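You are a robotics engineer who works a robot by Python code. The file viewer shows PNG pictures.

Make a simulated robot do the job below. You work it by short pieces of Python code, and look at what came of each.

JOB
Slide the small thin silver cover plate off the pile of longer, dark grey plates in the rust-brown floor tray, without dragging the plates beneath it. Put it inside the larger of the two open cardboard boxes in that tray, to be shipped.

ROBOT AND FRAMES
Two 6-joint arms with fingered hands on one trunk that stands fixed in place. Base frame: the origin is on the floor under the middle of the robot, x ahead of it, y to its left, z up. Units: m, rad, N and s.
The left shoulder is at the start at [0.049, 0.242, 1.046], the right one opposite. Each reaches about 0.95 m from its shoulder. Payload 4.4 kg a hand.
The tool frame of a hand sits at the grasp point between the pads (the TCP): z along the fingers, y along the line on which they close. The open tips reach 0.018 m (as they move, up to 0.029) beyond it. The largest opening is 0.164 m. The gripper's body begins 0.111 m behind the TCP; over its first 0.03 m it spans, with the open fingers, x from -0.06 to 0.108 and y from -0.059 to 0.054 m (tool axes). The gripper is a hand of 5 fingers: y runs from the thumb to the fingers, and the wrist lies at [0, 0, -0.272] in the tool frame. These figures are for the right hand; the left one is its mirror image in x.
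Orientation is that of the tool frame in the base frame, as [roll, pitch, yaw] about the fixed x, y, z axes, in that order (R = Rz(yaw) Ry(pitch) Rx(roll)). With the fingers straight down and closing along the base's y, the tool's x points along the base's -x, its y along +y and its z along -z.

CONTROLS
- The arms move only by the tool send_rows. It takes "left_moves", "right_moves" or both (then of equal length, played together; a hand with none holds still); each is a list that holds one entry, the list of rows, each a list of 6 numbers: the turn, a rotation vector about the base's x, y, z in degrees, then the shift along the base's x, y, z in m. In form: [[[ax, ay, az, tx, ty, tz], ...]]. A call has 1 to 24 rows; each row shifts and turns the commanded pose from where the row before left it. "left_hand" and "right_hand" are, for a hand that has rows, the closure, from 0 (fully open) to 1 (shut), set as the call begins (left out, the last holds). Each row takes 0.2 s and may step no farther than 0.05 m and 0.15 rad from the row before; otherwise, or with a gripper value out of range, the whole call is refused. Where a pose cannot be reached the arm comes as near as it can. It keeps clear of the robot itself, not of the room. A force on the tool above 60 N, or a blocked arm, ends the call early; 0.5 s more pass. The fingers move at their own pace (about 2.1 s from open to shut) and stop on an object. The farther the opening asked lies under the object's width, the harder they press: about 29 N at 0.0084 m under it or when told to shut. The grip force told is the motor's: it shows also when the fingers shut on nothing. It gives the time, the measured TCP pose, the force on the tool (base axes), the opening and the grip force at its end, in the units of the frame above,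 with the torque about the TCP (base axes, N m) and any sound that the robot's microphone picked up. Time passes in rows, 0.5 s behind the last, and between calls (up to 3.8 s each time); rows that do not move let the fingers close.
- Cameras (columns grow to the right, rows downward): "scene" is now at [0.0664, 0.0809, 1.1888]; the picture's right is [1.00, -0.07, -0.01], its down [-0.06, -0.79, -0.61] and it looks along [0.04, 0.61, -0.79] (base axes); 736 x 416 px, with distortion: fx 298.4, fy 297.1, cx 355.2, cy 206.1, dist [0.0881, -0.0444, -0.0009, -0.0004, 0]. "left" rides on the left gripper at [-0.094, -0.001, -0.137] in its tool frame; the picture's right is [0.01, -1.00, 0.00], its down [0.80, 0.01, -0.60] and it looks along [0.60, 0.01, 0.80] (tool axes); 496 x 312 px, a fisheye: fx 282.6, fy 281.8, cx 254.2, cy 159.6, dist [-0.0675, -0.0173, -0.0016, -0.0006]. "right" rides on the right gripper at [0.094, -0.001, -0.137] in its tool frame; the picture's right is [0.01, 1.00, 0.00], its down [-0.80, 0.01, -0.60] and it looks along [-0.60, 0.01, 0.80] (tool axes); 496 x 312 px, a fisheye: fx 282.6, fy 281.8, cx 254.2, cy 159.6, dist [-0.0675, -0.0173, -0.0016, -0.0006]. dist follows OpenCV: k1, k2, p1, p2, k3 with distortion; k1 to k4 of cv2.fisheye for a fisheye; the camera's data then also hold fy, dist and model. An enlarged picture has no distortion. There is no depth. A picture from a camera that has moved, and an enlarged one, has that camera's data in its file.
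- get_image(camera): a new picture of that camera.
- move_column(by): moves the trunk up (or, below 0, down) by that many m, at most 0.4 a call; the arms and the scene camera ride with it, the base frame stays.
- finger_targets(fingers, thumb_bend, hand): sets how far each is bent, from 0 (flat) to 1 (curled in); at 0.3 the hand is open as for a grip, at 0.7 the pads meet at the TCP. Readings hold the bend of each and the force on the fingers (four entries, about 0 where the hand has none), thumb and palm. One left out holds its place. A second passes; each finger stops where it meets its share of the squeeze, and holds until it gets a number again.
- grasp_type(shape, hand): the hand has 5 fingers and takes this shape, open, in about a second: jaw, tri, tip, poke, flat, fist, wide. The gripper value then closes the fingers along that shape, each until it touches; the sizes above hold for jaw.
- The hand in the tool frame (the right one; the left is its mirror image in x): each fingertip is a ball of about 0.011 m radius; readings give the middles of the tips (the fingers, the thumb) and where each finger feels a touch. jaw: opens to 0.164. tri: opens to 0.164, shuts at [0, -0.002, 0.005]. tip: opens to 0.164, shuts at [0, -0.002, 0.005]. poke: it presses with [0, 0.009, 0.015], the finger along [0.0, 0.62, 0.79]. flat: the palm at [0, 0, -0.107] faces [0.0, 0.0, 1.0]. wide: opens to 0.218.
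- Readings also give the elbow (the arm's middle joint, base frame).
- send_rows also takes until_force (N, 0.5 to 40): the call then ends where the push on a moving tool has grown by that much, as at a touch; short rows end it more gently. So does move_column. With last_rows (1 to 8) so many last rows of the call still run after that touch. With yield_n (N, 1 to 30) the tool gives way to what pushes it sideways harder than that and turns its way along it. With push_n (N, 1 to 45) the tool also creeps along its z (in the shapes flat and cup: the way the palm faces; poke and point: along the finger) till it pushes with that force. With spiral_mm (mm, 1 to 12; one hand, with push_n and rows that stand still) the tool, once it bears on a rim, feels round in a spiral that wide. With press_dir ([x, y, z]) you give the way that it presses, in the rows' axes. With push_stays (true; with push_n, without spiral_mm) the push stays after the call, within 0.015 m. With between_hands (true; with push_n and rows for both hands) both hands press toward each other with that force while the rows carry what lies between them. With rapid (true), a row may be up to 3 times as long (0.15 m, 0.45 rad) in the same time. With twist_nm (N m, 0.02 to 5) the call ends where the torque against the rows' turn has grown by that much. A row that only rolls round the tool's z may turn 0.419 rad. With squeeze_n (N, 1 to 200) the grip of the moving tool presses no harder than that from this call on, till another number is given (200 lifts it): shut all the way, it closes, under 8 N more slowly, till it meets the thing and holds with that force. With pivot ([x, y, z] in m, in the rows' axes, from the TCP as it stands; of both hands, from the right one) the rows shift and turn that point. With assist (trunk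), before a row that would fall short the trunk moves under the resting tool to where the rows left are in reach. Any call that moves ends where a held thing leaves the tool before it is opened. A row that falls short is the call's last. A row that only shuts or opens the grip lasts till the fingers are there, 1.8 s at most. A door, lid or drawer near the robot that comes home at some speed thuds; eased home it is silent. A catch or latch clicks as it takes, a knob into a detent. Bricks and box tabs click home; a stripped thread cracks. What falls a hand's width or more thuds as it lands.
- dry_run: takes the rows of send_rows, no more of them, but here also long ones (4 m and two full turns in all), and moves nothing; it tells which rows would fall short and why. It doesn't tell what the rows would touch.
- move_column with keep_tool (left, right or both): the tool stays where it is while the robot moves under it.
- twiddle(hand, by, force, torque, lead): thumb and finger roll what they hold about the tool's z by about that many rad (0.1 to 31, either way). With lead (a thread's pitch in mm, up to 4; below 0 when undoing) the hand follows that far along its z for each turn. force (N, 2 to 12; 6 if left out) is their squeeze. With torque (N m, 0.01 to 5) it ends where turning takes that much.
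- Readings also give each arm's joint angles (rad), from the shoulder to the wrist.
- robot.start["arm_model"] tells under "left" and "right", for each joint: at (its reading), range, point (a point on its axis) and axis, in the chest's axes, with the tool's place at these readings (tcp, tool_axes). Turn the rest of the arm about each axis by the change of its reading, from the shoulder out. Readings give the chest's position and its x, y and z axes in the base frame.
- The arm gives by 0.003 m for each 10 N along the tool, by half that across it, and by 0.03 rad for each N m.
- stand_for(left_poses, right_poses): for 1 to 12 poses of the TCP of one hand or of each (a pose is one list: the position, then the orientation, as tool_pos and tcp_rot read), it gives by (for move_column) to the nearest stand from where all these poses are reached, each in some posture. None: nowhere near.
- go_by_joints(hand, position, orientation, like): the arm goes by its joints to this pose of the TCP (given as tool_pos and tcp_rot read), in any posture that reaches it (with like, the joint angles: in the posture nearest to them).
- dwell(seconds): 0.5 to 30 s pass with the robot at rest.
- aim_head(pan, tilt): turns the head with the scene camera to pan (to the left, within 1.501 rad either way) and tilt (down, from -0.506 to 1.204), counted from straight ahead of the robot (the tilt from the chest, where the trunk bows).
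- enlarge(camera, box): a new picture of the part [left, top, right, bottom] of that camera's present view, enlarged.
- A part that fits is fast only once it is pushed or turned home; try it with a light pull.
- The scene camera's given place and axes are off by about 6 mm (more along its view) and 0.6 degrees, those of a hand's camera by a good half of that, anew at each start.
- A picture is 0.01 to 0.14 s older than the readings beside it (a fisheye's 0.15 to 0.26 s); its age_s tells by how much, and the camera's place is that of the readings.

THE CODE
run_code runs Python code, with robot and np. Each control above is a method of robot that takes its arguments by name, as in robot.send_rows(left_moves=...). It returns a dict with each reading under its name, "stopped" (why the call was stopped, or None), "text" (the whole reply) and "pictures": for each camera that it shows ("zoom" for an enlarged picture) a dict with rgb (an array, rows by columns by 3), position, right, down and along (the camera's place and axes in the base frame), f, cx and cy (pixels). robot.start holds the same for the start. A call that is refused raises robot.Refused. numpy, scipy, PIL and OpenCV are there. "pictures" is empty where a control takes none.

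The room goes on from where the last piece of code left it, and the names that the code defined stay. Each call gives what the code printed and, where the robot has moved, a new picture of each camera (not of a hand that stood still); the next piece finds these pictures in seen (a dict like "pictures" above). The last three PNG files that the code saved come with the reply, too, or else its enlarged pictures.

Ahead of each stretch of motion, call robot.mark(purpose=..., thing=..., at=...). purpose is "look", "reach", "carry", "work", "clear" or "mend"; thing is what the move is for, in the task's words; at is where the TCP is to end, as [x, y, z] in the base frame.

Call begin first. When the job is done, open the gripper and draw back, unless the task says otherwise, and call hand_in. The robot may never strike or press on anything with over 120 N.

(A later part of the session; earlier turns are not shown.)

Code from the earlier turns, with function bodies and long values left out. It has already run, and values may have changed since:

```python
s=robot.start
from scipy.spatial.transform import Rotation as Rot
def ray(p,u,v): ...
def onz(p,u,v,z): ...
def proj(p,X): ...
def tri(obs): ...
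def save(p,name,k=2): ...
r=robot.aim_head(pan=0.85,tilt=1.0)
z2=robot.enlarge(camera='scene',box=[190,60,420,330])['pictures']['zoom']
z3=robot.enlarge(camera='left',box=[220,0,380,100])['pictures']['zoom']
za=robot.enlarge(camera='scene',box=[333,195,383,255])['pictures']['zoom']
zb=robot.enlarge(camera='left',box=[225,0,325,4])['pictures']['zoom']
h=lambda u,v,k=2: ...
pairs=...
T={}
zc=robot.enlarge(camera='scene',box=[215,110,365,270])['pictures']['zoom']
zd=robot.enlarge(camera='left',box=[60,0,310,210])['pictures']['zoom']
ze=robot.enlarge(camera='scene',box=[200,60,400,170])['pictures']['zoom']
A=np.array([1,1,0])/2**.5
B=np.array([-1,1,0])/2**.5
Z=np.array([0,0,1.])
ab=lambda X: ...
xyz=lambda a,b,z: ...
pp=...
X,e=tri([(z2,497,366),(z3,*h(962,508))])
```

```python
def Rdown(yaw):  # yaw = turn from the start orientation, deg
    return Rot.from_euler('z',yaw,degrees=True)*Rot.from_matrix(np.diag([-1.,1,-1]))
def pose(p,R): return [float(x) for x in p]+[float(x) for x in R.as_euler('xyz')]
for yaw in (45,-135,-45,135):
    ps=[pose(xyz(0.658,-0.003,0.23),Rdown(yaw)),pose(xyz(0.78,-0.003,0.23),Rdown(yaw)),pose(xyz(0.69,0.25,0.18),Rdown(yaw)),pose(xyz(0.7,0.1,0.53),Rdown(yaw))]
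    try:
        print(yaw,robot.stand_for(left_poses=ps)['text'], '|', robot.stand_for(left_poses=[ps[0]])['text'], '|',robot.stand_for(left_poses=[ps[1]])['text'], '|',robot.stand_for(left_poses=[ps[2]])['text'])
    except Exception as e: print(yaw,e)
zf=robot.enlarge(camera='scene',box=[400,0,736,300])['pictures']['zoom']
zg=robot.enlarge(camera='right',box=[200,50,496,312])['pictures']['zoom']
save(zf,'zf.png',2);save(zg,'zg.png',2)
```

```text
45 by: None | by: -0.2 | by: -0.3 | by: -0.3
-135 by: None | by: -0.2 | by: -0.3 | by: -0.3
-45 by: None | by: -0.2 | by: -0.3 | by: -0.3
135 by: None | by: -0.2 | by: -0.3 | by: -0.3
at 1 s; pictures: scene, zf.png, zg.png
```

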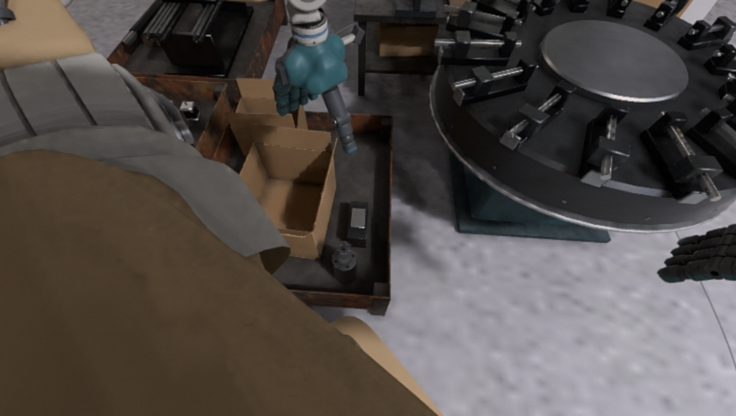

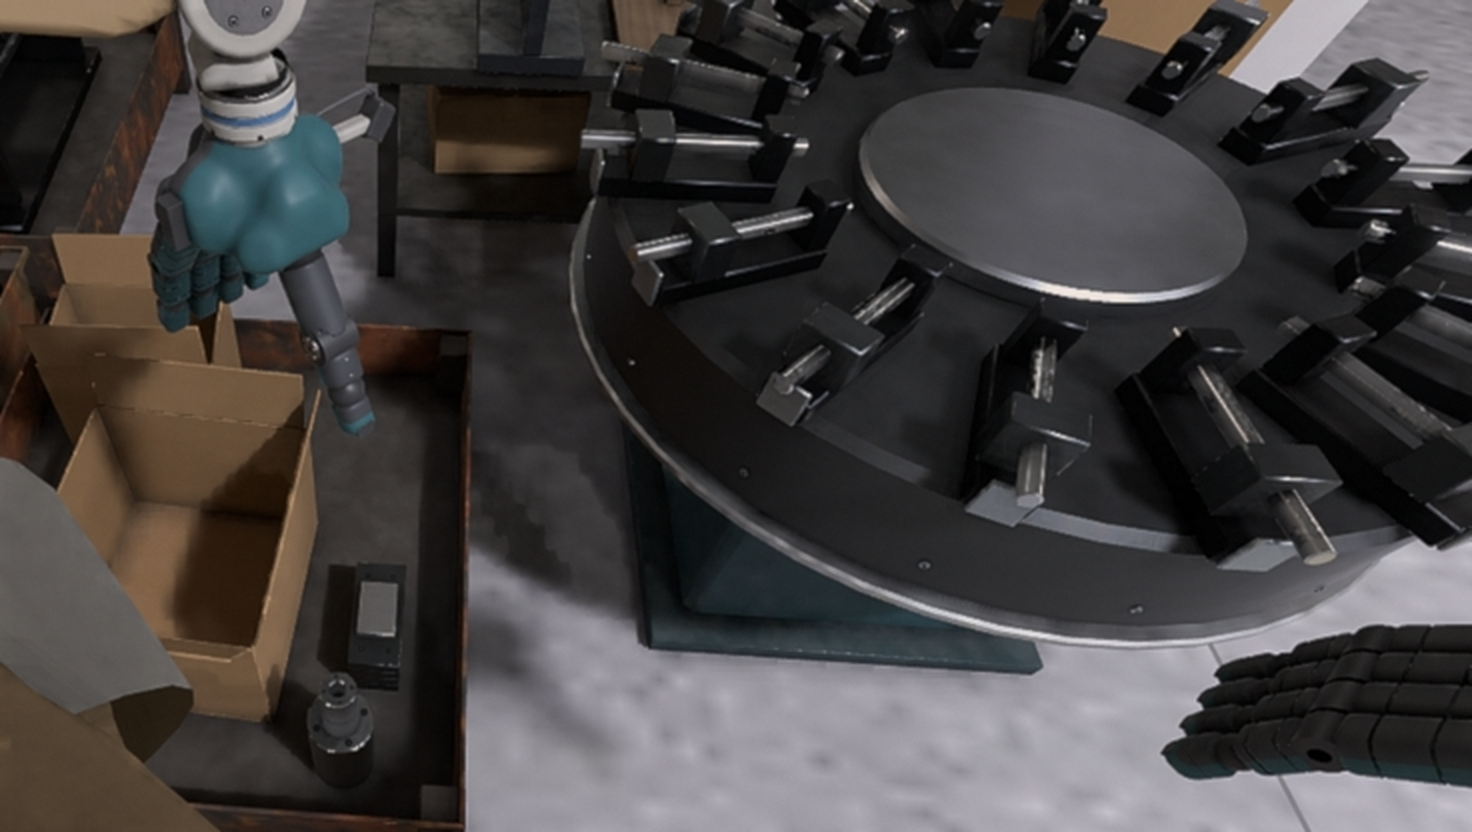

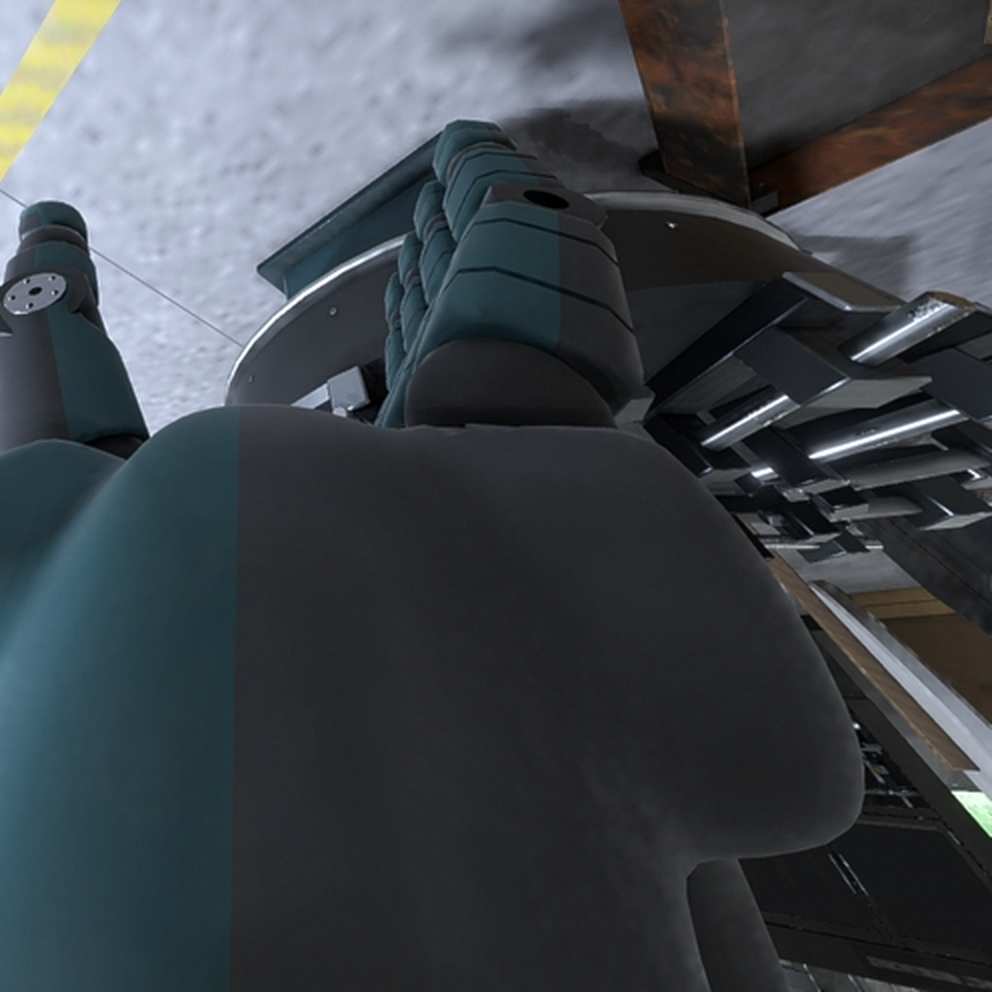

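```python
for k,(a,b) in {'screw1':((1136,609),(332,311)),'screw2':((1319,589),(250,379)),'base':((1041,668),(258,268)),'screw3':((743,471),(672,225))}.items():
    print(k,tri([(zf,*h(*a)),(zg,*h(*b))]))
from scipy.optimize import least_squares
rimS=[(572,270),(600,375),(700,495),(850,587),(1000,636),(1150,646),(1300,615)]
rimR=[(230,390),(260,330),(330,272),(400,238),(620,192),(720,200),(790,240)]
def res(x):
    return [np.linalg.norm(onz(zf,*h(*q),x[2])[:2]-x[:2])-x[3] for q in rimS]+[np.linalg.norm(onz(zg,*h(*q),x[2])[:2]-x[:2])-x[3] for q in rimR]
o=least_squares(res,[1.1,0.2,0.5,0.5]);print('rim',o.x,np.round(o.fun,3)); RIM=o.x
print('dist of right TCP from rim',np.linalg.norm(np.array([0.662,-0.241])-RIM[:2])-RIM[3])
AM=s['arm_model']
def fk(side,q):
    m=AM[side];R=np.eye(3);t=np.zeros(3);pts=[]
    for i in range(7):
        p=np.array(m['point'][i]);ax=np.array(m['axis'][i]);pts.append(R@p+t)
        if np.linalg.norm(ax)>0.5:
            Ri=Rot.from_rotvec(ax/np.linalg.norm(ax)*(q[i]-m['at'][i])).as_matrix()
            t=t+R@(p-Ri@p);R=R@Ri
    return np.array(pts),R@np.array(m['tcp'])+t,R@np.array(m['tool_axes']).T
C=np.array(r['chest axes']).T;c0=np.array(r['chest position'])
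pts,tcp,Rt=fk('left',r['left_joint angles']);print((C@pts.T).T+c0,C@tcp+c0,C@Rt)
print(np.linalg.norm(np.diff(pts,axis=0),axis=1))
```

```text
screw1 (array([ 0.902 , -0.1287,  0.5113]), [0.002471391223559667, 0.0024713912235594772])
screw2 (array([ 1.0479, -0.2315,  0.5168]), [0.00245723581154464, 0.0024572358115444474])
base (array([ 1.2064, -0.2004,  0.075 ]), [0.004878335092182573, 0.004878335092182132])
screw3 (array([0.7694, 0.2155, 0.5064]), [0.003614464483166327, 0.0036144644831664526])
rim [1.225  0.2022 0.4625 0.4762] [ 0.005 -0.005 -0.003 -0.001  0.001 -0.002  0.003 -0.005  0.001  0.004
  0.002 -0.001  0.002 -0.001]
dist of right TCP from rim 0.24037320638432508
[[0.051  0.1714 1.0457]
 [0.0491 0.2433 1.046 ]
 [0.047  0.3493 1.0492]
 [0.0722 0.5975 1.0504]
 [0.1781 0.5849 1.0284]
 [0.3776 0.4978 0.9852]
 [0.3777 0.4977 0.9301]] [0.378  0.4977 0.7132] [[-1.      0.0016  0.001 ]
 [ 0.0016  1.      0.0001]
 [-0.001   0.     -1.    ]]
[0.0719 0.1061 0.2495 0.1089 0.2219 0.0551]
at 1 s; pictures: none, as the robot has not moved
```

```python
def sf(ps):
    x=robot.stand_for(left_poses=ps); return x.get('by',x['text'])
R45=Rdown(45)
for a,b,z in [(0.658,0,0.70),(0.658,0,0.6),(0.658,0,0.5),(0.658,0,0.4),(0.658,0,0.3),(0.658,0,0.25),(0.70,0,0.25),(0.74,0,0.25),(0.775,0,0.25),(0.8,0,0.25),(0.83,0,0.25),(0.66,0.25,0.25),(0.66,0.25,0.2),(0.66,0.25,0.17),(0.70,0.25,0.17),(0.74,0.25,0.17)]:
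    print(a,b,z,sf([pose(xyz(a,b,z),R45)]))
low=pose(xyz(0.78,-0.003,0.23),R45)
for a,b in [(0.66,0),(0.66,0.1),(0.66,0.25),(0.75,0),(0.75,0.1),(0.75,0.25)]:
    print(a,b,[sf([low,pose(xyz(a,b,z),R45)]) for z in (0.35,0.4,0.45,0.5,0.55)])
```

```text
0.658 0 0.7 0.0
0.658 0 0.6 0.0
0.658 0 0.5 0.0
0.658 0 0.4 -0.1
0.658 0 0.3 -0.2
0.658 0 0.25 -0.2
0.7 0 0.25 -0.3
0.74 0 0.25 -0.3
0.775 0 0.25 -0.3
0.8 0 0.25 -0.3
0.83 0 0.25 -0.3
0.66 0.25 0.25 -0.2
0.66 0.25 0.2 -0.3
0.66 0.25 0.17 -0.3
0.7 0.25 0.17 -0.3
0.74 0.25 0.17 -0.3
0.66 0 [-0.3, -0.2, -0.2, -0.2, -0.2]
0.66 0.1 [-0.2, -0.2, None, None, None]
0.66 0.25 [-0.2, None, None, None, None]
0.75 0 [-0.3, -0.3, -0.2, -0.2, -0.2]
0.75 0.1 [-0.2, -0.2, -0.2, -0.2, None]
0.75 0.25 [-0.2, -0.2, None, None, None]
at 1 s; pictures: scene
```

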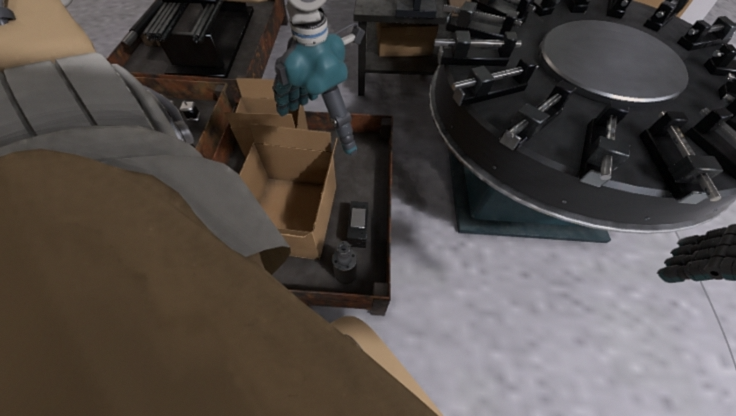

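```python
def cur(r): return np.array(r['left_tool_pos']),Rot.from_euler('xyz',r['left_tcp_rot'])
def ease(n):
    t=np.arange(n+1)/n
    return 0.5*t+0.5*(1-np.cos(np.pi*t))/2
def rows_to(p0,R0,p1,R1,n):
    e=np.diff(ease(n));rv=(R1*R0.inv()).as_rotvec(degrees=True)
    return [[float(x) for x in np.r_[rv*k,(p1-p0)*k]] for k in e]
def brief(r):
    for k in ['stopped','t','left_tool_pos','left_tcp_rot','left_wrist_force','left_wrist_torque','left_finger_gap','left_grasp_force','left_bend','left_finger forces','left_fingertips','left_joint angles','left_elbow','right_tool_pos','chest position','chest axes','trunk travel left (down, up)']:
        print(k,r.get(k))
    print('tcp ab',ab(np.array(r['left_tool_pos'])))
    known={'stopped','t','text','pictures','chest position','chest axes','trunk travel left (down, up)','head pan, tilt'}
    for k in r:
        if k not in known and not k.startswith('right_') and k not in ('left_tool_pos','left_tcp_rot','left_wrist_force','left_wrist_torque','left_finger_gap','left_grasp_force','left_bend','left_finger forces','left_fingertips','left_joint angles','left_elbow','left_shape'): print('*',k,r[k])
p0,R0=cur(r)
p1=xyz(0.658,-0.005,0.60)
rows=rows_to(p0,R0,p1,R45,8)
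print(robot.dry_run(left_moves=[rows])['text'])
```

```text
every row is in reach
left fingertips at the last pose, as now bent (base frame): [[0.431, 0.558, 0.597], [0.411, 0.537, 0.597], [0.391, 0.517, 0.597], [0.37, 0.497, 0.597], [0.535, 0.393, 0.6]]
at 1 s; pictures: scene
```

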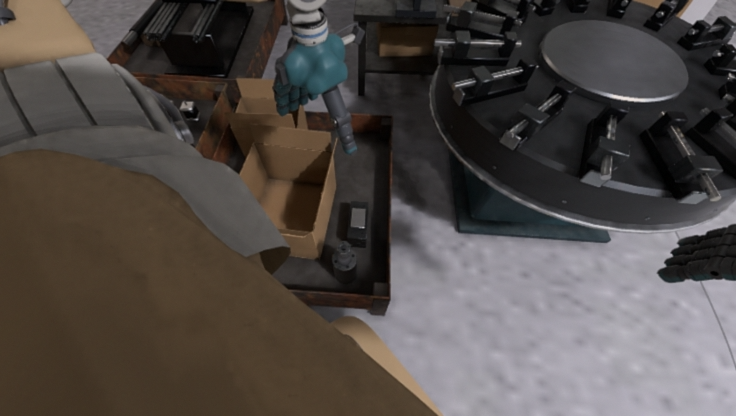

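```python
robot.mark(purpose='reach',thing='silver cover plate',at=[float(x) for x in xyz(0.658,-0.003,0.255)])
r=robot.send_rows(left_moves=[rows],left_hand=0.6)
brief(r)
r1=r
```

```text
stopped None
t 4.2
left_tool_pos [0.4679, 0.4625, 0.6024]
left_tcp_rot [3.14, 0.002, -2.355]
left_wrist_force [0.3, 0.0, 0.7]
left_wrist_torque [0.01, -0.01, 0.0]
left_finger_gap 0.0645
left_grasp_force 0.1
left_bend [0.54, 0.54]
left_finger forces [0.1, 0.0, 0.0, 0.1, 0.0, 0.1]
left_fingertips [[-0.0421, 0.0423, 0.0074], [-0.0136, 0.0426, 0.0072], [0.0136, 0.0419, 0.007], [0.043, 0.0427, 0.008], [-0.0001, -0.0469, 0.0033]]
left_joint angles [0.274, 0.85, 0.0, 1.731, 0.869, -1.812, 2.56]
left_elbow [0.1434, 0.5019, 0.8205]
right_tool_pos [0.6622, -0.2416, 0.6798]
chest position [0.0378, 0.0014, 1.0462]
chest axes [[0.9921, -0.0002, -0.1254], [0.0, 1.0, -0.0018], [0.1254, 0.0018, 0.9921]]
trunk travel left (down, up) [-0.3, 0.442]
tcp ab [ 0.6579 -0.0038  0.6024]
* left joints allow a turn about the tool's z of [5.411, -0.349]
at 4 s; pictures: scene, left
```

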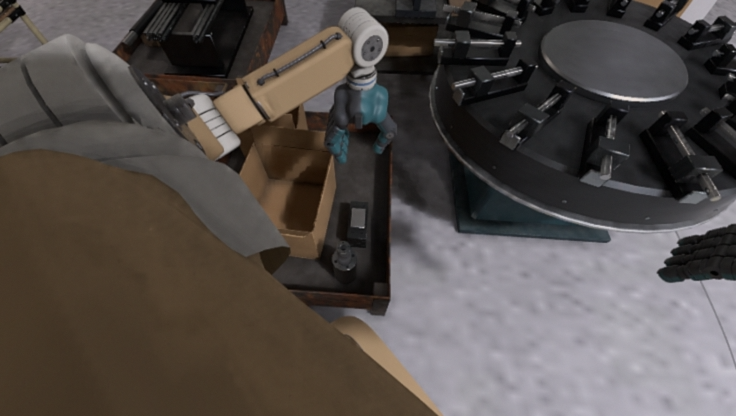

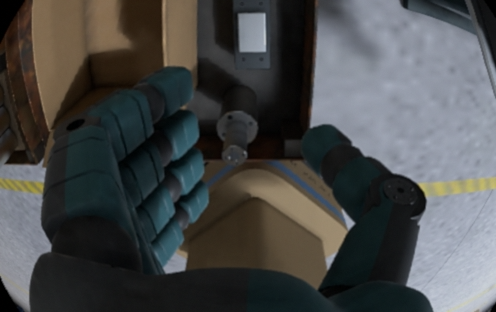

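```python
L1=seen['left'];print({a:b for a,b in L1.items() if a!='rgb'})
p,R=cur(r);print('cam in tool',R.inv().apply(L1['position']-p))
y1=robot.enlarge(camera='left',box=[212,0,292,80])['pictures']['zoom']
y2=robot.enlarge(camera='left',box=[90,0,340,180])['pictures']['zoom']
y3=robot.enlarge(camera='scene',box=[300,60,420,200])['pictures']['zoom']
save(y1,'y1.png',2);save(y2,'y2.png',2);save(y3,'y3.png',2)
```

```text
{'position': array([0.5347, 0.5276, 0.7409]), 'right': array([ 0.6972, -0.7169, -0.0018]), 'down': array([-0.5745, -0.5602,  0.5969]), 'along': array([-0.4289, -0.415 , -0.8023]), 'f': 282.6, 'cx': 254.2, 'cy': 159.6, 'fy': 281.8, 'dist': array([-0.0675, -0.0173, -0.0016, -0.0006]), 'model': 'fisheye', 'age_s': 0.203}
cam in tool [-0.0935 -0.0011 -0.1383]
at 4 s; pictures: y1.png, y2.png, y3.png
```

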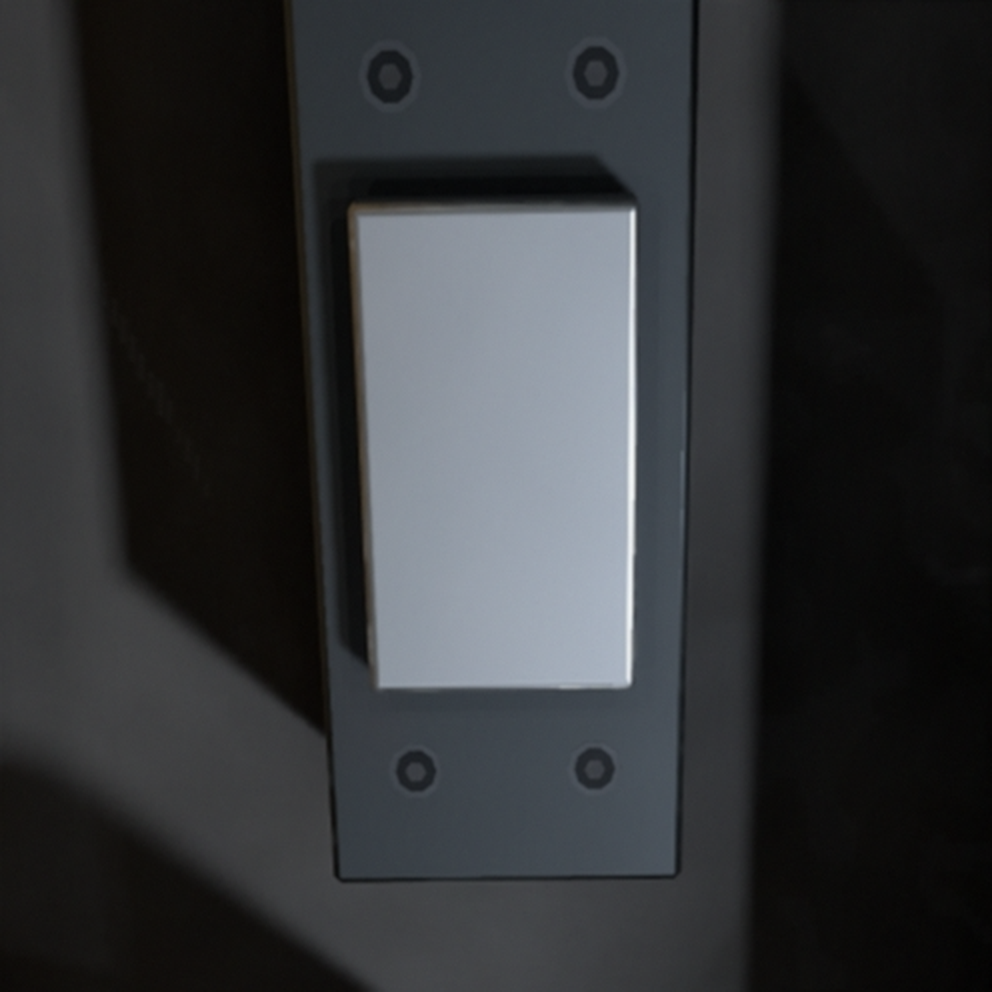

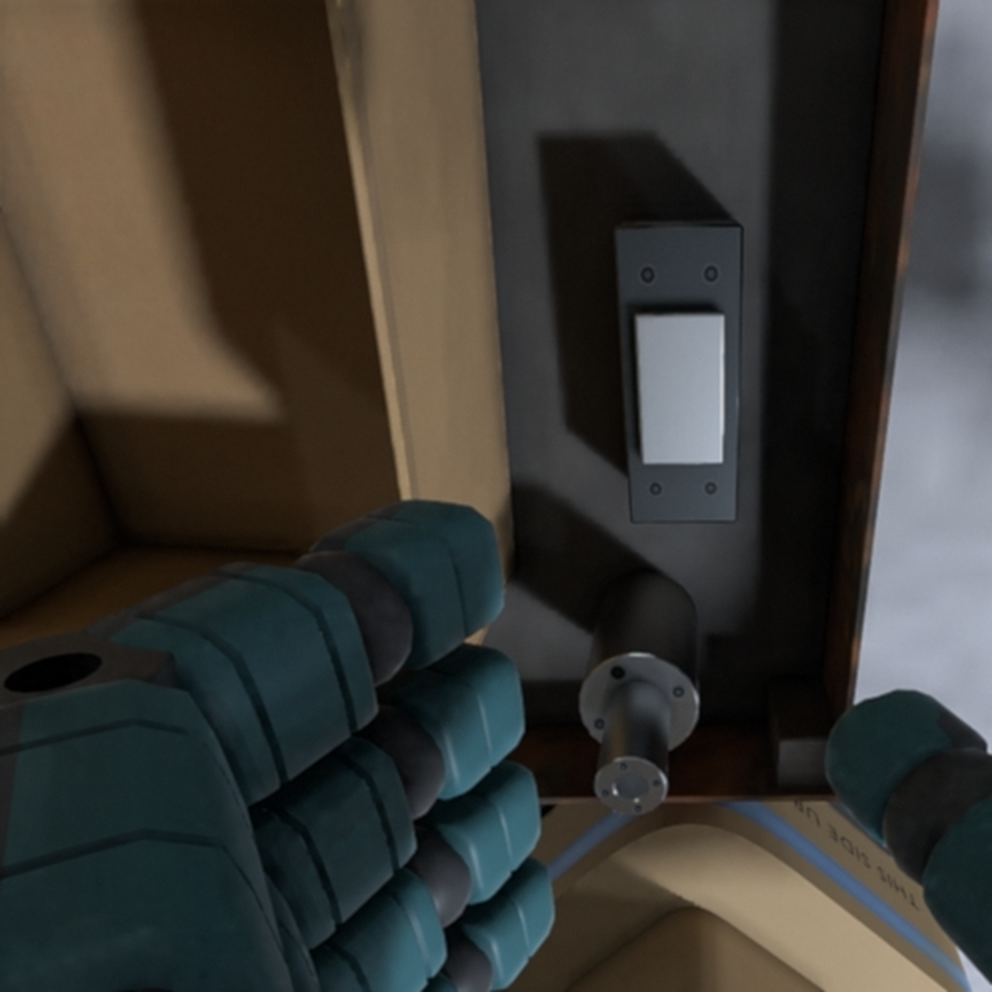

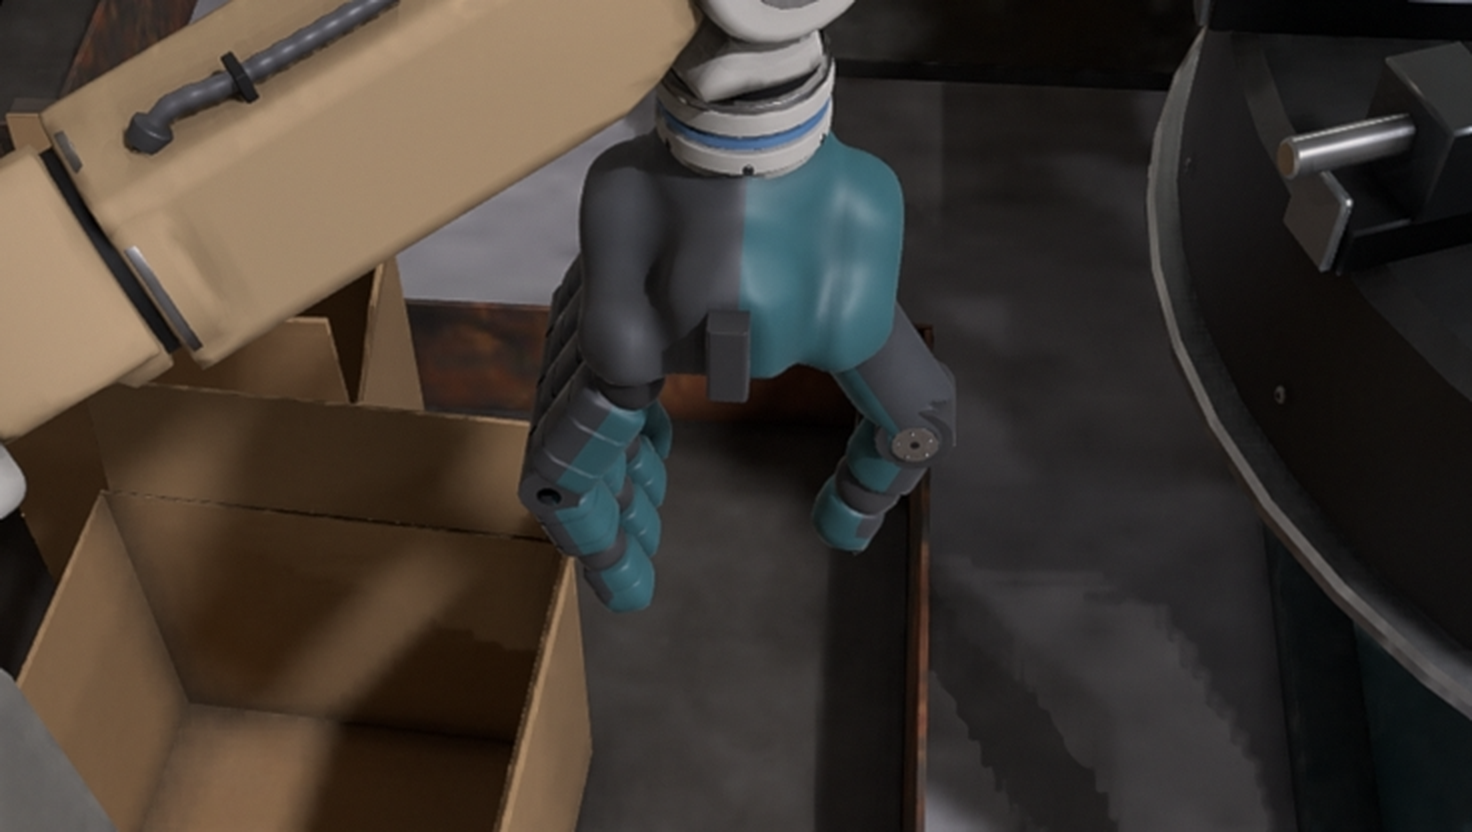

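```python
y1p={'sFL':(350,208),'sFR':(637,205),'sNR':(633,686),'sNL':(375,689),'hFL':(390,76),'hFR':(596,72),'hNR':(594,768),'hNL':(415,771),'pNR':(682,878),'pNL':(335,882)}
for k,q in y1p.items():
    X,e=tri([(y1,*h(*q)),(zb,*h(*pairs[k][1]))]);X2,e2=tri([(y1,*h(*q)),(za,*h(*pairs[k][0]))]);print(k,ab(X),np.round(e[0],4),ab(X2),np.round(e2[0],4))
def onplane(p,u,v,n,d):
    o,dd=ray(p,u,v);return o+dd*(d-o@n)/(dd@n)
p,R=cur(r)
for q in [(548,495),(520,490)]:print('knuckle',R.inv().apply(onplane(y3,*h(*q),A,0.658-0.055)-p))
print('knuckle far',R.inv().apply(onplane(y2,*h(52,672),A,0.658+0.055)-p))
for q in [(913,444),(955,420)]:print('thumb',R.inv().apply(onplane(y3,*h(*q),A,0.658-0.012)-p))
for q in [(333,0),(370,260),(405,490)]:print('flap top',[ab(onz(y2,*h(*q),z)) for z in (0.46,0.48)])
for q in [(476,0),(495,280),(513,550)]:print('wall foot',ab(onz(y2,*h(*q),0.17)))
for q in [(925,0),(880,400),(850,700)]:print('tray wall top',ab(onz(y2,*h(*q),0.25)))
print('flange',ab(tri([(y2,*h(630,786)),(za,*h(537,727))])[0]))
```

```text
sFL [0.6947 0.027  0.2193] 0.0012 [0.6973 0.0195 0.2467] 0.0047
sFR [ 0.6944 -0.0214  0.2191] 0.0016 [ 0.6972 -0.0276  0.2452] 0.0056
sNR [ 0.6177 -0.0215  0.225 ] 0.0015 [ 0.6219 -0.0277  0.2414] 0.0053
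sNL [0.6174 0.0265 0.223 ] 0.0015 [0.6222 0.0196 0.2426] 0.0043
hFL [0.7129 0.02   0.2098] 0.0014 [0.7146 0.0126 0.2375] 0.0048
hFR [ 0.7132 -0.0145  0.2131] 0.0015 [ 0.7148 -0.0211  0.2359] 0.0056
hNR [ 0.5995 -0.0148  0.2131] 0.0012 [ 0.6044 -0.0205  0.2302] 0.0049
hNL [0.5992 0.0198 0.2122] 0.0012 [0.6046 0.0135 0.2314] 0.0042
pNR [ 0.5785 -0.0316  0.2142] 0.0017 [ 0.5835 -0.037   0.2294] 0.0045
pNL [0.5781 0.0361 0.2127] 0.0009 [0.5834 0.0298 0.2294] 0.0042
knuckle [ 0.0547  0.0616 -0.0722]
knuckle [ 0.0547  0.0722 -0.0742]
knuckle far [-0.0553  0.0632 -0.065 ]
thumb [ 0.0119 -0.0788 -0.0652]
thumb [ 0.0118 -0.0939 -0.0789]
flap top [array([0.7894, 0.083 , 0.46  ]), array([0.7867, 0.0767, 0.48  ])]
flap top [array([0.7354, 0.0871, 0.46  ]), array([0.7365, 0.0805, 0.48  ])]
flap top [array([0.671 , 0.0912, 0.46  ]), array([0.6767, 0.0844, 0.48  ])]
wall foot [0.8279 0.1018 0.17  ]
wall foot [0.7083 0.1107 0.17  ]
wall foot [0.5459 0.1231 0.17  ]
tray wall top [ 0.8144 -0.1075  0.25  ]
tray wall top [ 0.6556 -0.108   0.25  ]
tray wall top [ 0.4671 -0.1111  0.25  ]
flange [0.4828 0.0281 0.3696]
at 4 s; pictures: none, as the robot has not moved
```

```python
rng=np.array(AM['left']['range']);idx=[0,1,3,4,5,6]
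def ik(P,R,C,c0,q0,side='left'):
    q0=np.array(q0,float)
    def f(x):
        q=np.zeros(7);q[idx]=x;pts,t,Rt=fk(side,q)
        return np.r_[(C@t+c0-P)*10,Rot.from_matrix(C@Rt@R.as_matrix().T).as_rotvec()]
    o=least_squares(f,q0[idx]);q=np.zeros(7);q[idx]=o.x
    pts,t,Rt=fk(side,q)
    return q,np.linalg.norm(o.fun),(C@pts.T).T+c0
q0=r['left_joint angles']
for bow,cx,cz in [(7,0.038,0.80),(20,0.11,0.80),(35,0.2,0.80),(50,0.27,0.80)]:
    Cb=Rot.from_euler('y',bow,degrees=True).as_matrix()
    for P in [(0.658,-0.02,0.33),(0.658,0,0.23),(0.775,0,0.23),(0.68,0.25,0.18)]:
        q,e,pts=ik(xyz(*P),R45,Cb,np.array([cx,0,cz]),q0);print(bow,P,np.round(q,2),round(e,3),'elbow',np.round(ab(pts[3]),2))
```

```text
7 (0.658, -0.02, 0.33) [ 0.31  0.75  0.    1.63  0.76 -1.79  2.49] 0.0 elbow [0.45 0.22 0.55]
7 (0.658, 0, 0.23) [ 0.25  0.64  0.    1.43  0.63 -1.59  2.35] 0.0 elbow [0.41 0.22 0.52]
7 (0.775, 0, 0.23) [ 0.59  0.68  0.    0.82  0.64 -1.42  2.07] 0.0 elbow [0.49 0.14 0.57]
7 (0.68, 0.25, 0.18) [-0.07  0.94  0.    1.18  1.05 -1.18  1.99] 0.0 elbow [0.4  0.35 0.59]
20 (0.658, -0.02, 0.33) [ 0.26  0.99  0.    1.87  0.97 -1.64  2.68] 0.0 elbow [0.49 0.26 0.6 ]
20 (0.658, 0, 0.23) [ 0.22  0.8   0.    1.67  0.78 -1.51  2.49] 0.0 elbow [0.45 0.25 0.54]
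20 (0.775, 0, 0.23) [ 0.5   0.83  0.    1.21  0.82 -1.45  2.23] 0.0 elbow [0.51 0.18 0.56]
20 (0.68, 0.25, 0.18) [-0.14  1.07  0.    1.33  1.22 -0.99  2.06] 0.0 elbow [0.43 0.35 0.64]
35 (0.658, -0.02, 0.33) [ 0.02  1.51  0.    2.11  1.2  -1.11  2.97] 0.0 elbow [0.58 0.26 0.76]
35 (0.658, 0, 0.23) [ 0.13  1.04  0.    1.9   0.91 -1.28  2.69] 0.0 elbow [0.5  0.27 0.61]
35 (0.775, 0, 0.23) [ 0.37  1.07  0.    1.52  1.04 -1.3   2.42] 0.0 elbow [0.55 0.22 0.61]
35 (0.68, 0.25, 0.18) [-0.25  1.19  0.    1.45  1.41 -0.71  2.07] 0.0 elbow [0.48 0.32 0.7 ]
50 (0.658, -0.02, 0.33) [-0.05  1.93  0.    2.25  1.09 -0.9   3.41] 0.205 elbow [0.68 0.13 0.85]
50 (0.658, 0, 0.23) [ 0.03  1.33  0.    2.04  0.94 -0.94  2.94] 0.0 elbow [0.58 0.24 0.71]
50 (0.775, 0, 0.23) [ 0.25  1.36  0.    1.7   1.22 -0.98  2.59] 0.0 elbow [0.61 0.21 0.69]
50 (0.68, 0.25, 0.18) [-0.27  1.27  0.    1.49  1.59 -0.45  1.99] 0.0 elbow [0.54 0.28 0.75]
at 4 s; pictures: none, as the robot has not moved
```

```python
cmdP=p1.copy();cmdR=R45
tgt=xyz(0.656,-0.02,0.55)
rows=rows_to(cmdP,cmdR,tgt,R45,3)
r=robot.send_rows(left_moves=[rows]);print(r['stopped'],ab(np.array(r['left_tool_pos'])))
if r['stopped'] is None:
    r=robot.move_column(by=-0.22)
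brief(r);print(r['right_tcp_rot'],r['right_wrist_force'])
```

```text
None [ 0.6547 -0.0176  0.5539]
stopped None
t 8.5
left_tool_pos [0.4754, 0.449, 0.3348]
left_tcp_rot [3.14, 0.004, -2.355]
left_wrist_force [-0.7, 0.6, -0.5]
left_wrist_torque [-0.04, 0.01, 0.0]
left_finger_gap 0.0648
left_grasp_force 0.2
left_bend [0.54, 0.54]
left_finger forces [0.1, 0.0, 0.0, 0.0, 0.1, 0.0]
left_fingertips [[-0.043, 0.0448, 0.0073], [-0.0132, 0.0433, 0.0076], [0.0136, 0.0444, 0.0071], [0.043, 0.0445, 0.0075], [-0.0001, -0.0469, 0.0033]]
left_joint angles [0.279, 0.941, 0.0, 1.85, 0.909, -1.635, 2.66]
left_elbow [0.1456, 0.5244, 0.6046]
right_tool_pos [0.6217, -0.2415, 0.3317]
chest position [0.1001, 0.0005, 0.8279]
chest axes [[0.9316, -0.0007, -0.3634], [0.0, 1.0, -0.0018], [0.3634, 0.0017, 0.9316]]
trunk travel left (down, up) [-0.08, 0.662]
tcp ab [ 0.6536 -0.0187  0.3348]
* the right hand was carried 0.04 m aside 
[-3.141, -0.219, 3.141] [-0.7, -1.0, -1.3]
at 9 s; pictures: scene, right, left
```

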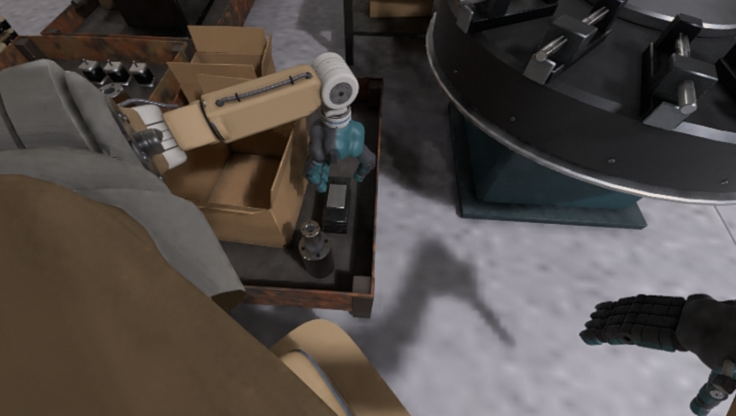

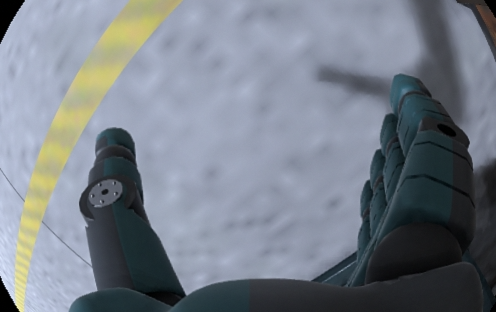

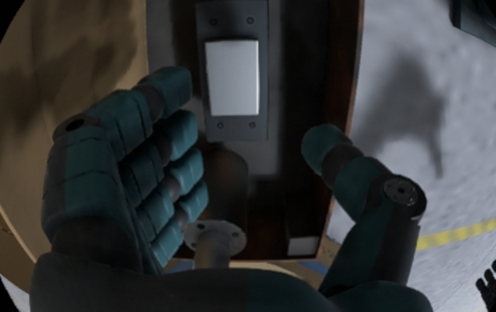

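```python
r2=r
w1=robot.enlarge(camera='left',box=[160,0,305,145])['pictures']['zoom']
w2=robot.enlarge(camera='scene',box=[300,165,370,240])['pictures']['zoom']
w3=robot.enlarge(camera='left',box=[197,15,267,85])['pictures']['zoom']
save(w1,'w1.png',2);save(w2,'w2.png',2);save(w3,'w3.png',2)
```

```text
at 9 s; pictures: w1.png, w2.png, w3.png
```

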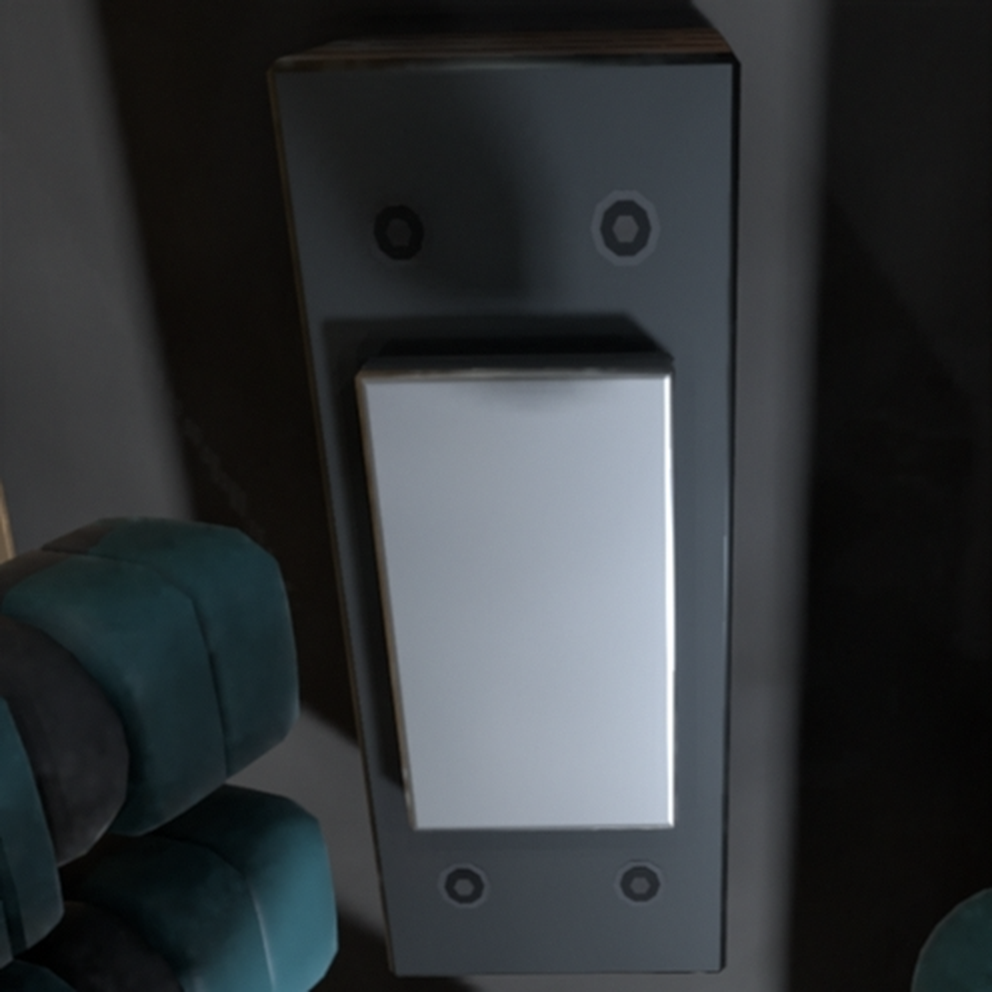

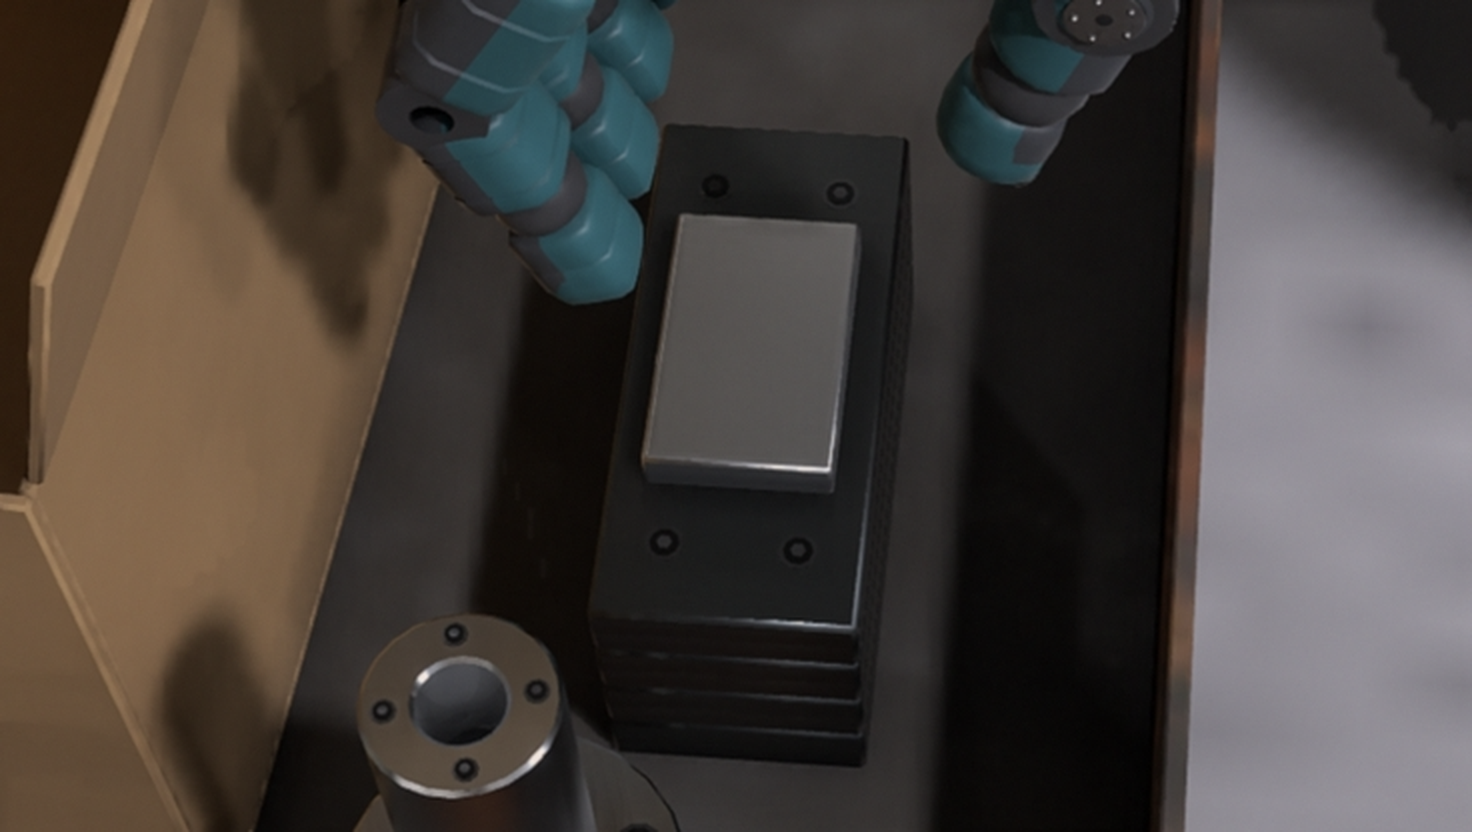

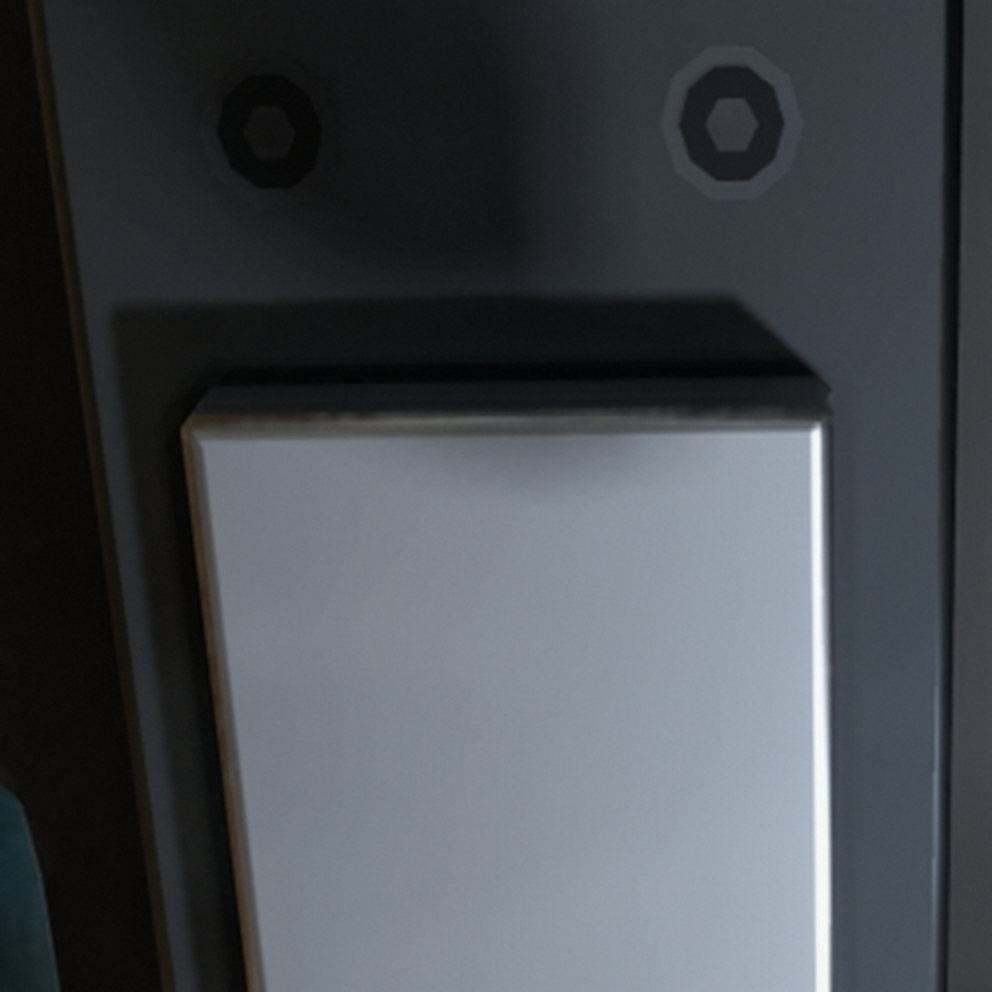

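```python
w1p={'sFL':(356,374),'sFR':(675,371),'sNR':(675,828),'sNL':(410,830),'hFL':(399,232),'hFR':(626,228),'hNR':(640,884),'hNL':(464,887),'pNR':(727,971),'pNL':(390,975),'pFL':(268,68),'pFR':(741,60)}
w2p={'sFL':(678,214),'sFR':(860,224),'sNR':(834,471),'sNL':(642,460),'hFL':(715,185),'hFR':(840,192),'hNR':(798,550),'hNL':(664,541),'pNR':(858,629),'pNL':(590,616),'pFL':(665,124),'pFR':(909,138),'bNR':(832,493),'bNL':(646,482),'fNR':(864,766)}
zap={k:v[0] for k,v in pairs.items()};zap.update({'pFR':(883,97),'bNR':(821,471),'fNR':(842,735)})
zbp={k:v[1] for k,v in pairs.items()}
views=[('h',zb,zbp),('h',y1,y1p),('h',w1,w1p),('s',za,zap),('s',w2,w2p)]
def model(x):
    sa,sb,sy,sL,sW,th,pa,pb,py,pL,pW,pz,hL,hW,pH=x[:15]
    M={}
    def rect(pre,a,b,y,L,W,z):
        for k,(i,j) in {'FL':(1,1),'FR':(1,-1),'NR':(-1,-1),'NL':(-1,1)}.items():
            u,v=i*L/2,j*W/2
            M[pre+k]=xyz(a+u*np.cos(y)-v*np.sin(y),b+u*np.sin(y)+v*np.cos(y),z)
    rect('s',sa,sb,sy,sL,sW,pz+th-0.0004);rect('b',sa,sb,sy,sL,sW,pz);rect('p',pa,pb,py,pL,pW,pz-0.0004);rect('h',pa,pb,py,hL,hW,pz+0.0003);rect('f',pa,pb,py,pL,pW,pz-pH)
    return M
def corr(p,d):
    Rc=np.stack([p['right'],p['down'],p['along']],1)
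    U,_,Vt=np.linalg.svd(Rc);Rc=U@Vt
    R2=Rc@Rot.from_rotvec(d[3:]).as_matrix()
    q=dict(p);q['position']=np.array(p['position'])+Rc@d[:3];q['right'],q['down'],q['along']=R2.T;return q
def BA(views,verbose=True):
    def f(x):
        M=model(x);out=[]
        for i,(c,p,obs) in enumerate(views):
            d=(x[15:21] if c=='h' else x[21:27])+x[27+6*i:33+6*i]
            q=corr(p,d);ks=list(obs)
            uv=proj(q,[M[k] for k in ks]);out+=list(((uv-np.array([h(*obs[k]) for k in ks]))/np.array([[0.5 if k[0]=='h' else 1.0] for k in ks])).ravel())
            out+=list(x[27+6*i:33+6*i]/np.array([.0005]*3+[.002]*3))
        out+=list(x[15:21]/np.array([.002,.002,.003]+[.004]*3))+list(x[21:27]/np.array([.004,.004,.007]+[.007]*3))
        return np.array(out)
    x0=np.r_[0.657,0,0,0.075,0.047,0.01,0.657,0,0,0.15,0.066,0.225,0.11,0.034,0.07,np.zeros(12+6*len(views))]
    o=least_squares(f,x0,x_scale=0.001)
    sd=np.sqrt(np.diag(np.linalg.inv(o.jac.T@o.jac)))
    for n,v,e in zip('sa,sb,sy,sL,sW,th,pa,pb,py,pL,pW,pz,hL,hW,pH'.split(','),o.x,sd):print(n,round(v,4),'+-',round(e,4))
    print('hand',o.x[15:21],'scene',o.x[21:27],'rms',np.sqrt(np.mean(o.fun**2)))
    return o
ba=BA(views)
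```

```text
sa 0.6569 +- 0.0016
sb 0.0008 +- 0.0015
sy -0.0001 +- 0.0038
sL 0.0787 +- 0.0003
sW 0.0491 +- 0.0002
th 0.0114 +- 0.0003
pa 0.657 +- 0.0016
pb 0.0008 +- 0.0015
py -0.0004 +- 0.0034
pL 0.158 +- 0.0005
pW 0.069 +- 0.0003
pz 0.2068 +- 0.0029
hL 0.1152 +- 0.0003
hW 0.035 +- 0.0001
pH 0.0802 +- 0.0012
hand [ 0.0007 -0.0009 -0.0039 -0.0001 -0.0011  0.0021] scene [-0.0029  0.0051  0.0023 -0.0091 -0.0065 -0.0079] rms 0.6672774112784517
at 9 s; pictures: none, as the robot has not moved
```

```python
Rg=Rot.from_rotvec(A*np.radians(0.8))*R45
p0,R0=cur(r)
tgt=xyz(0.657,0.0008,0.243)
rows=rows_to(p0,R0,tgt,Rg,6)
print(robot.dry_run(left_moves=[rows])['text'])
robot.mark(purpose='reach',thing='silver cover plate',at=[float(x) for x in xyz(0.657,0.0008,0.2255)])
r=robot.send_rows(left_moves=[rows],left_hand=0.66)
brief(r);r3=r
v1=robot.enlarge(camera='left',box=[140,20,360,240])['pictures']['zoom']
v2=robot.enlarge(camera='scene',box=[300,165,370,240])['pictures']['zoom']
save(v1,'v1.png',2);save(v2,'v2.png',2)
```

```text
every row is in reach
left fingertips at the last pose, as now bent (base frame): [[0.463, 0.527, 0.235], [0.443, 0.507, 0.235], [0.423, 0.487, 0.235], [0.403, 0.467, 0.235], [0.497, 0.432, 0.237]]
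stopped None
t 10.2
left_tool_pos [0.4633, 0.4666, 0.2419]
left_tcp_rot [3.124, 0.003, -2.359]
left_wrist_force [-0.2, -1.1, 0.6]
left_wrist_torque [0.02, -0.03, 0.04]
left_finger_gap 0.0556
left_grasp_force 0.0
left_bend [0.57, 0.56]
left_finger forces [0.0, 0.0, 0.1, 0.0, 0.1, 0.0]
left_fingertips [[-0.043, 0.0394, 0.0062], [-0.0134, 0.0393, 0.0061], [0.0141, 0.0392, 0.0054], [0.0428, 0.0396, 0.0061], [-0.0009, -0.0436, 0.0048]]
left_joint angles [0.267, 0.768, 0.0, 1.641, 0.73, -1.518, 2.482]
left_elbow [0.1367, 0.481, 0.5619]
right_tool_pos [0.6223, -0.2427, 0.3313]
chest position [0.1001, 0.0005, 0.8278]
chest axes [[0.9316, -0.0006, -0.3635], [0.0, 1.0, -0.0017], [0.3635, 0.0016, 0.9316]]
trunk travel left (down, up) [-0.08, 0.662]
tcp ab [0.6575 0.0023 0.2419]
* left joints allow a turn about the tool's z of [5.411, -0.524]
at 10 s; pictures: scene, left, v1.png, v2.png
```

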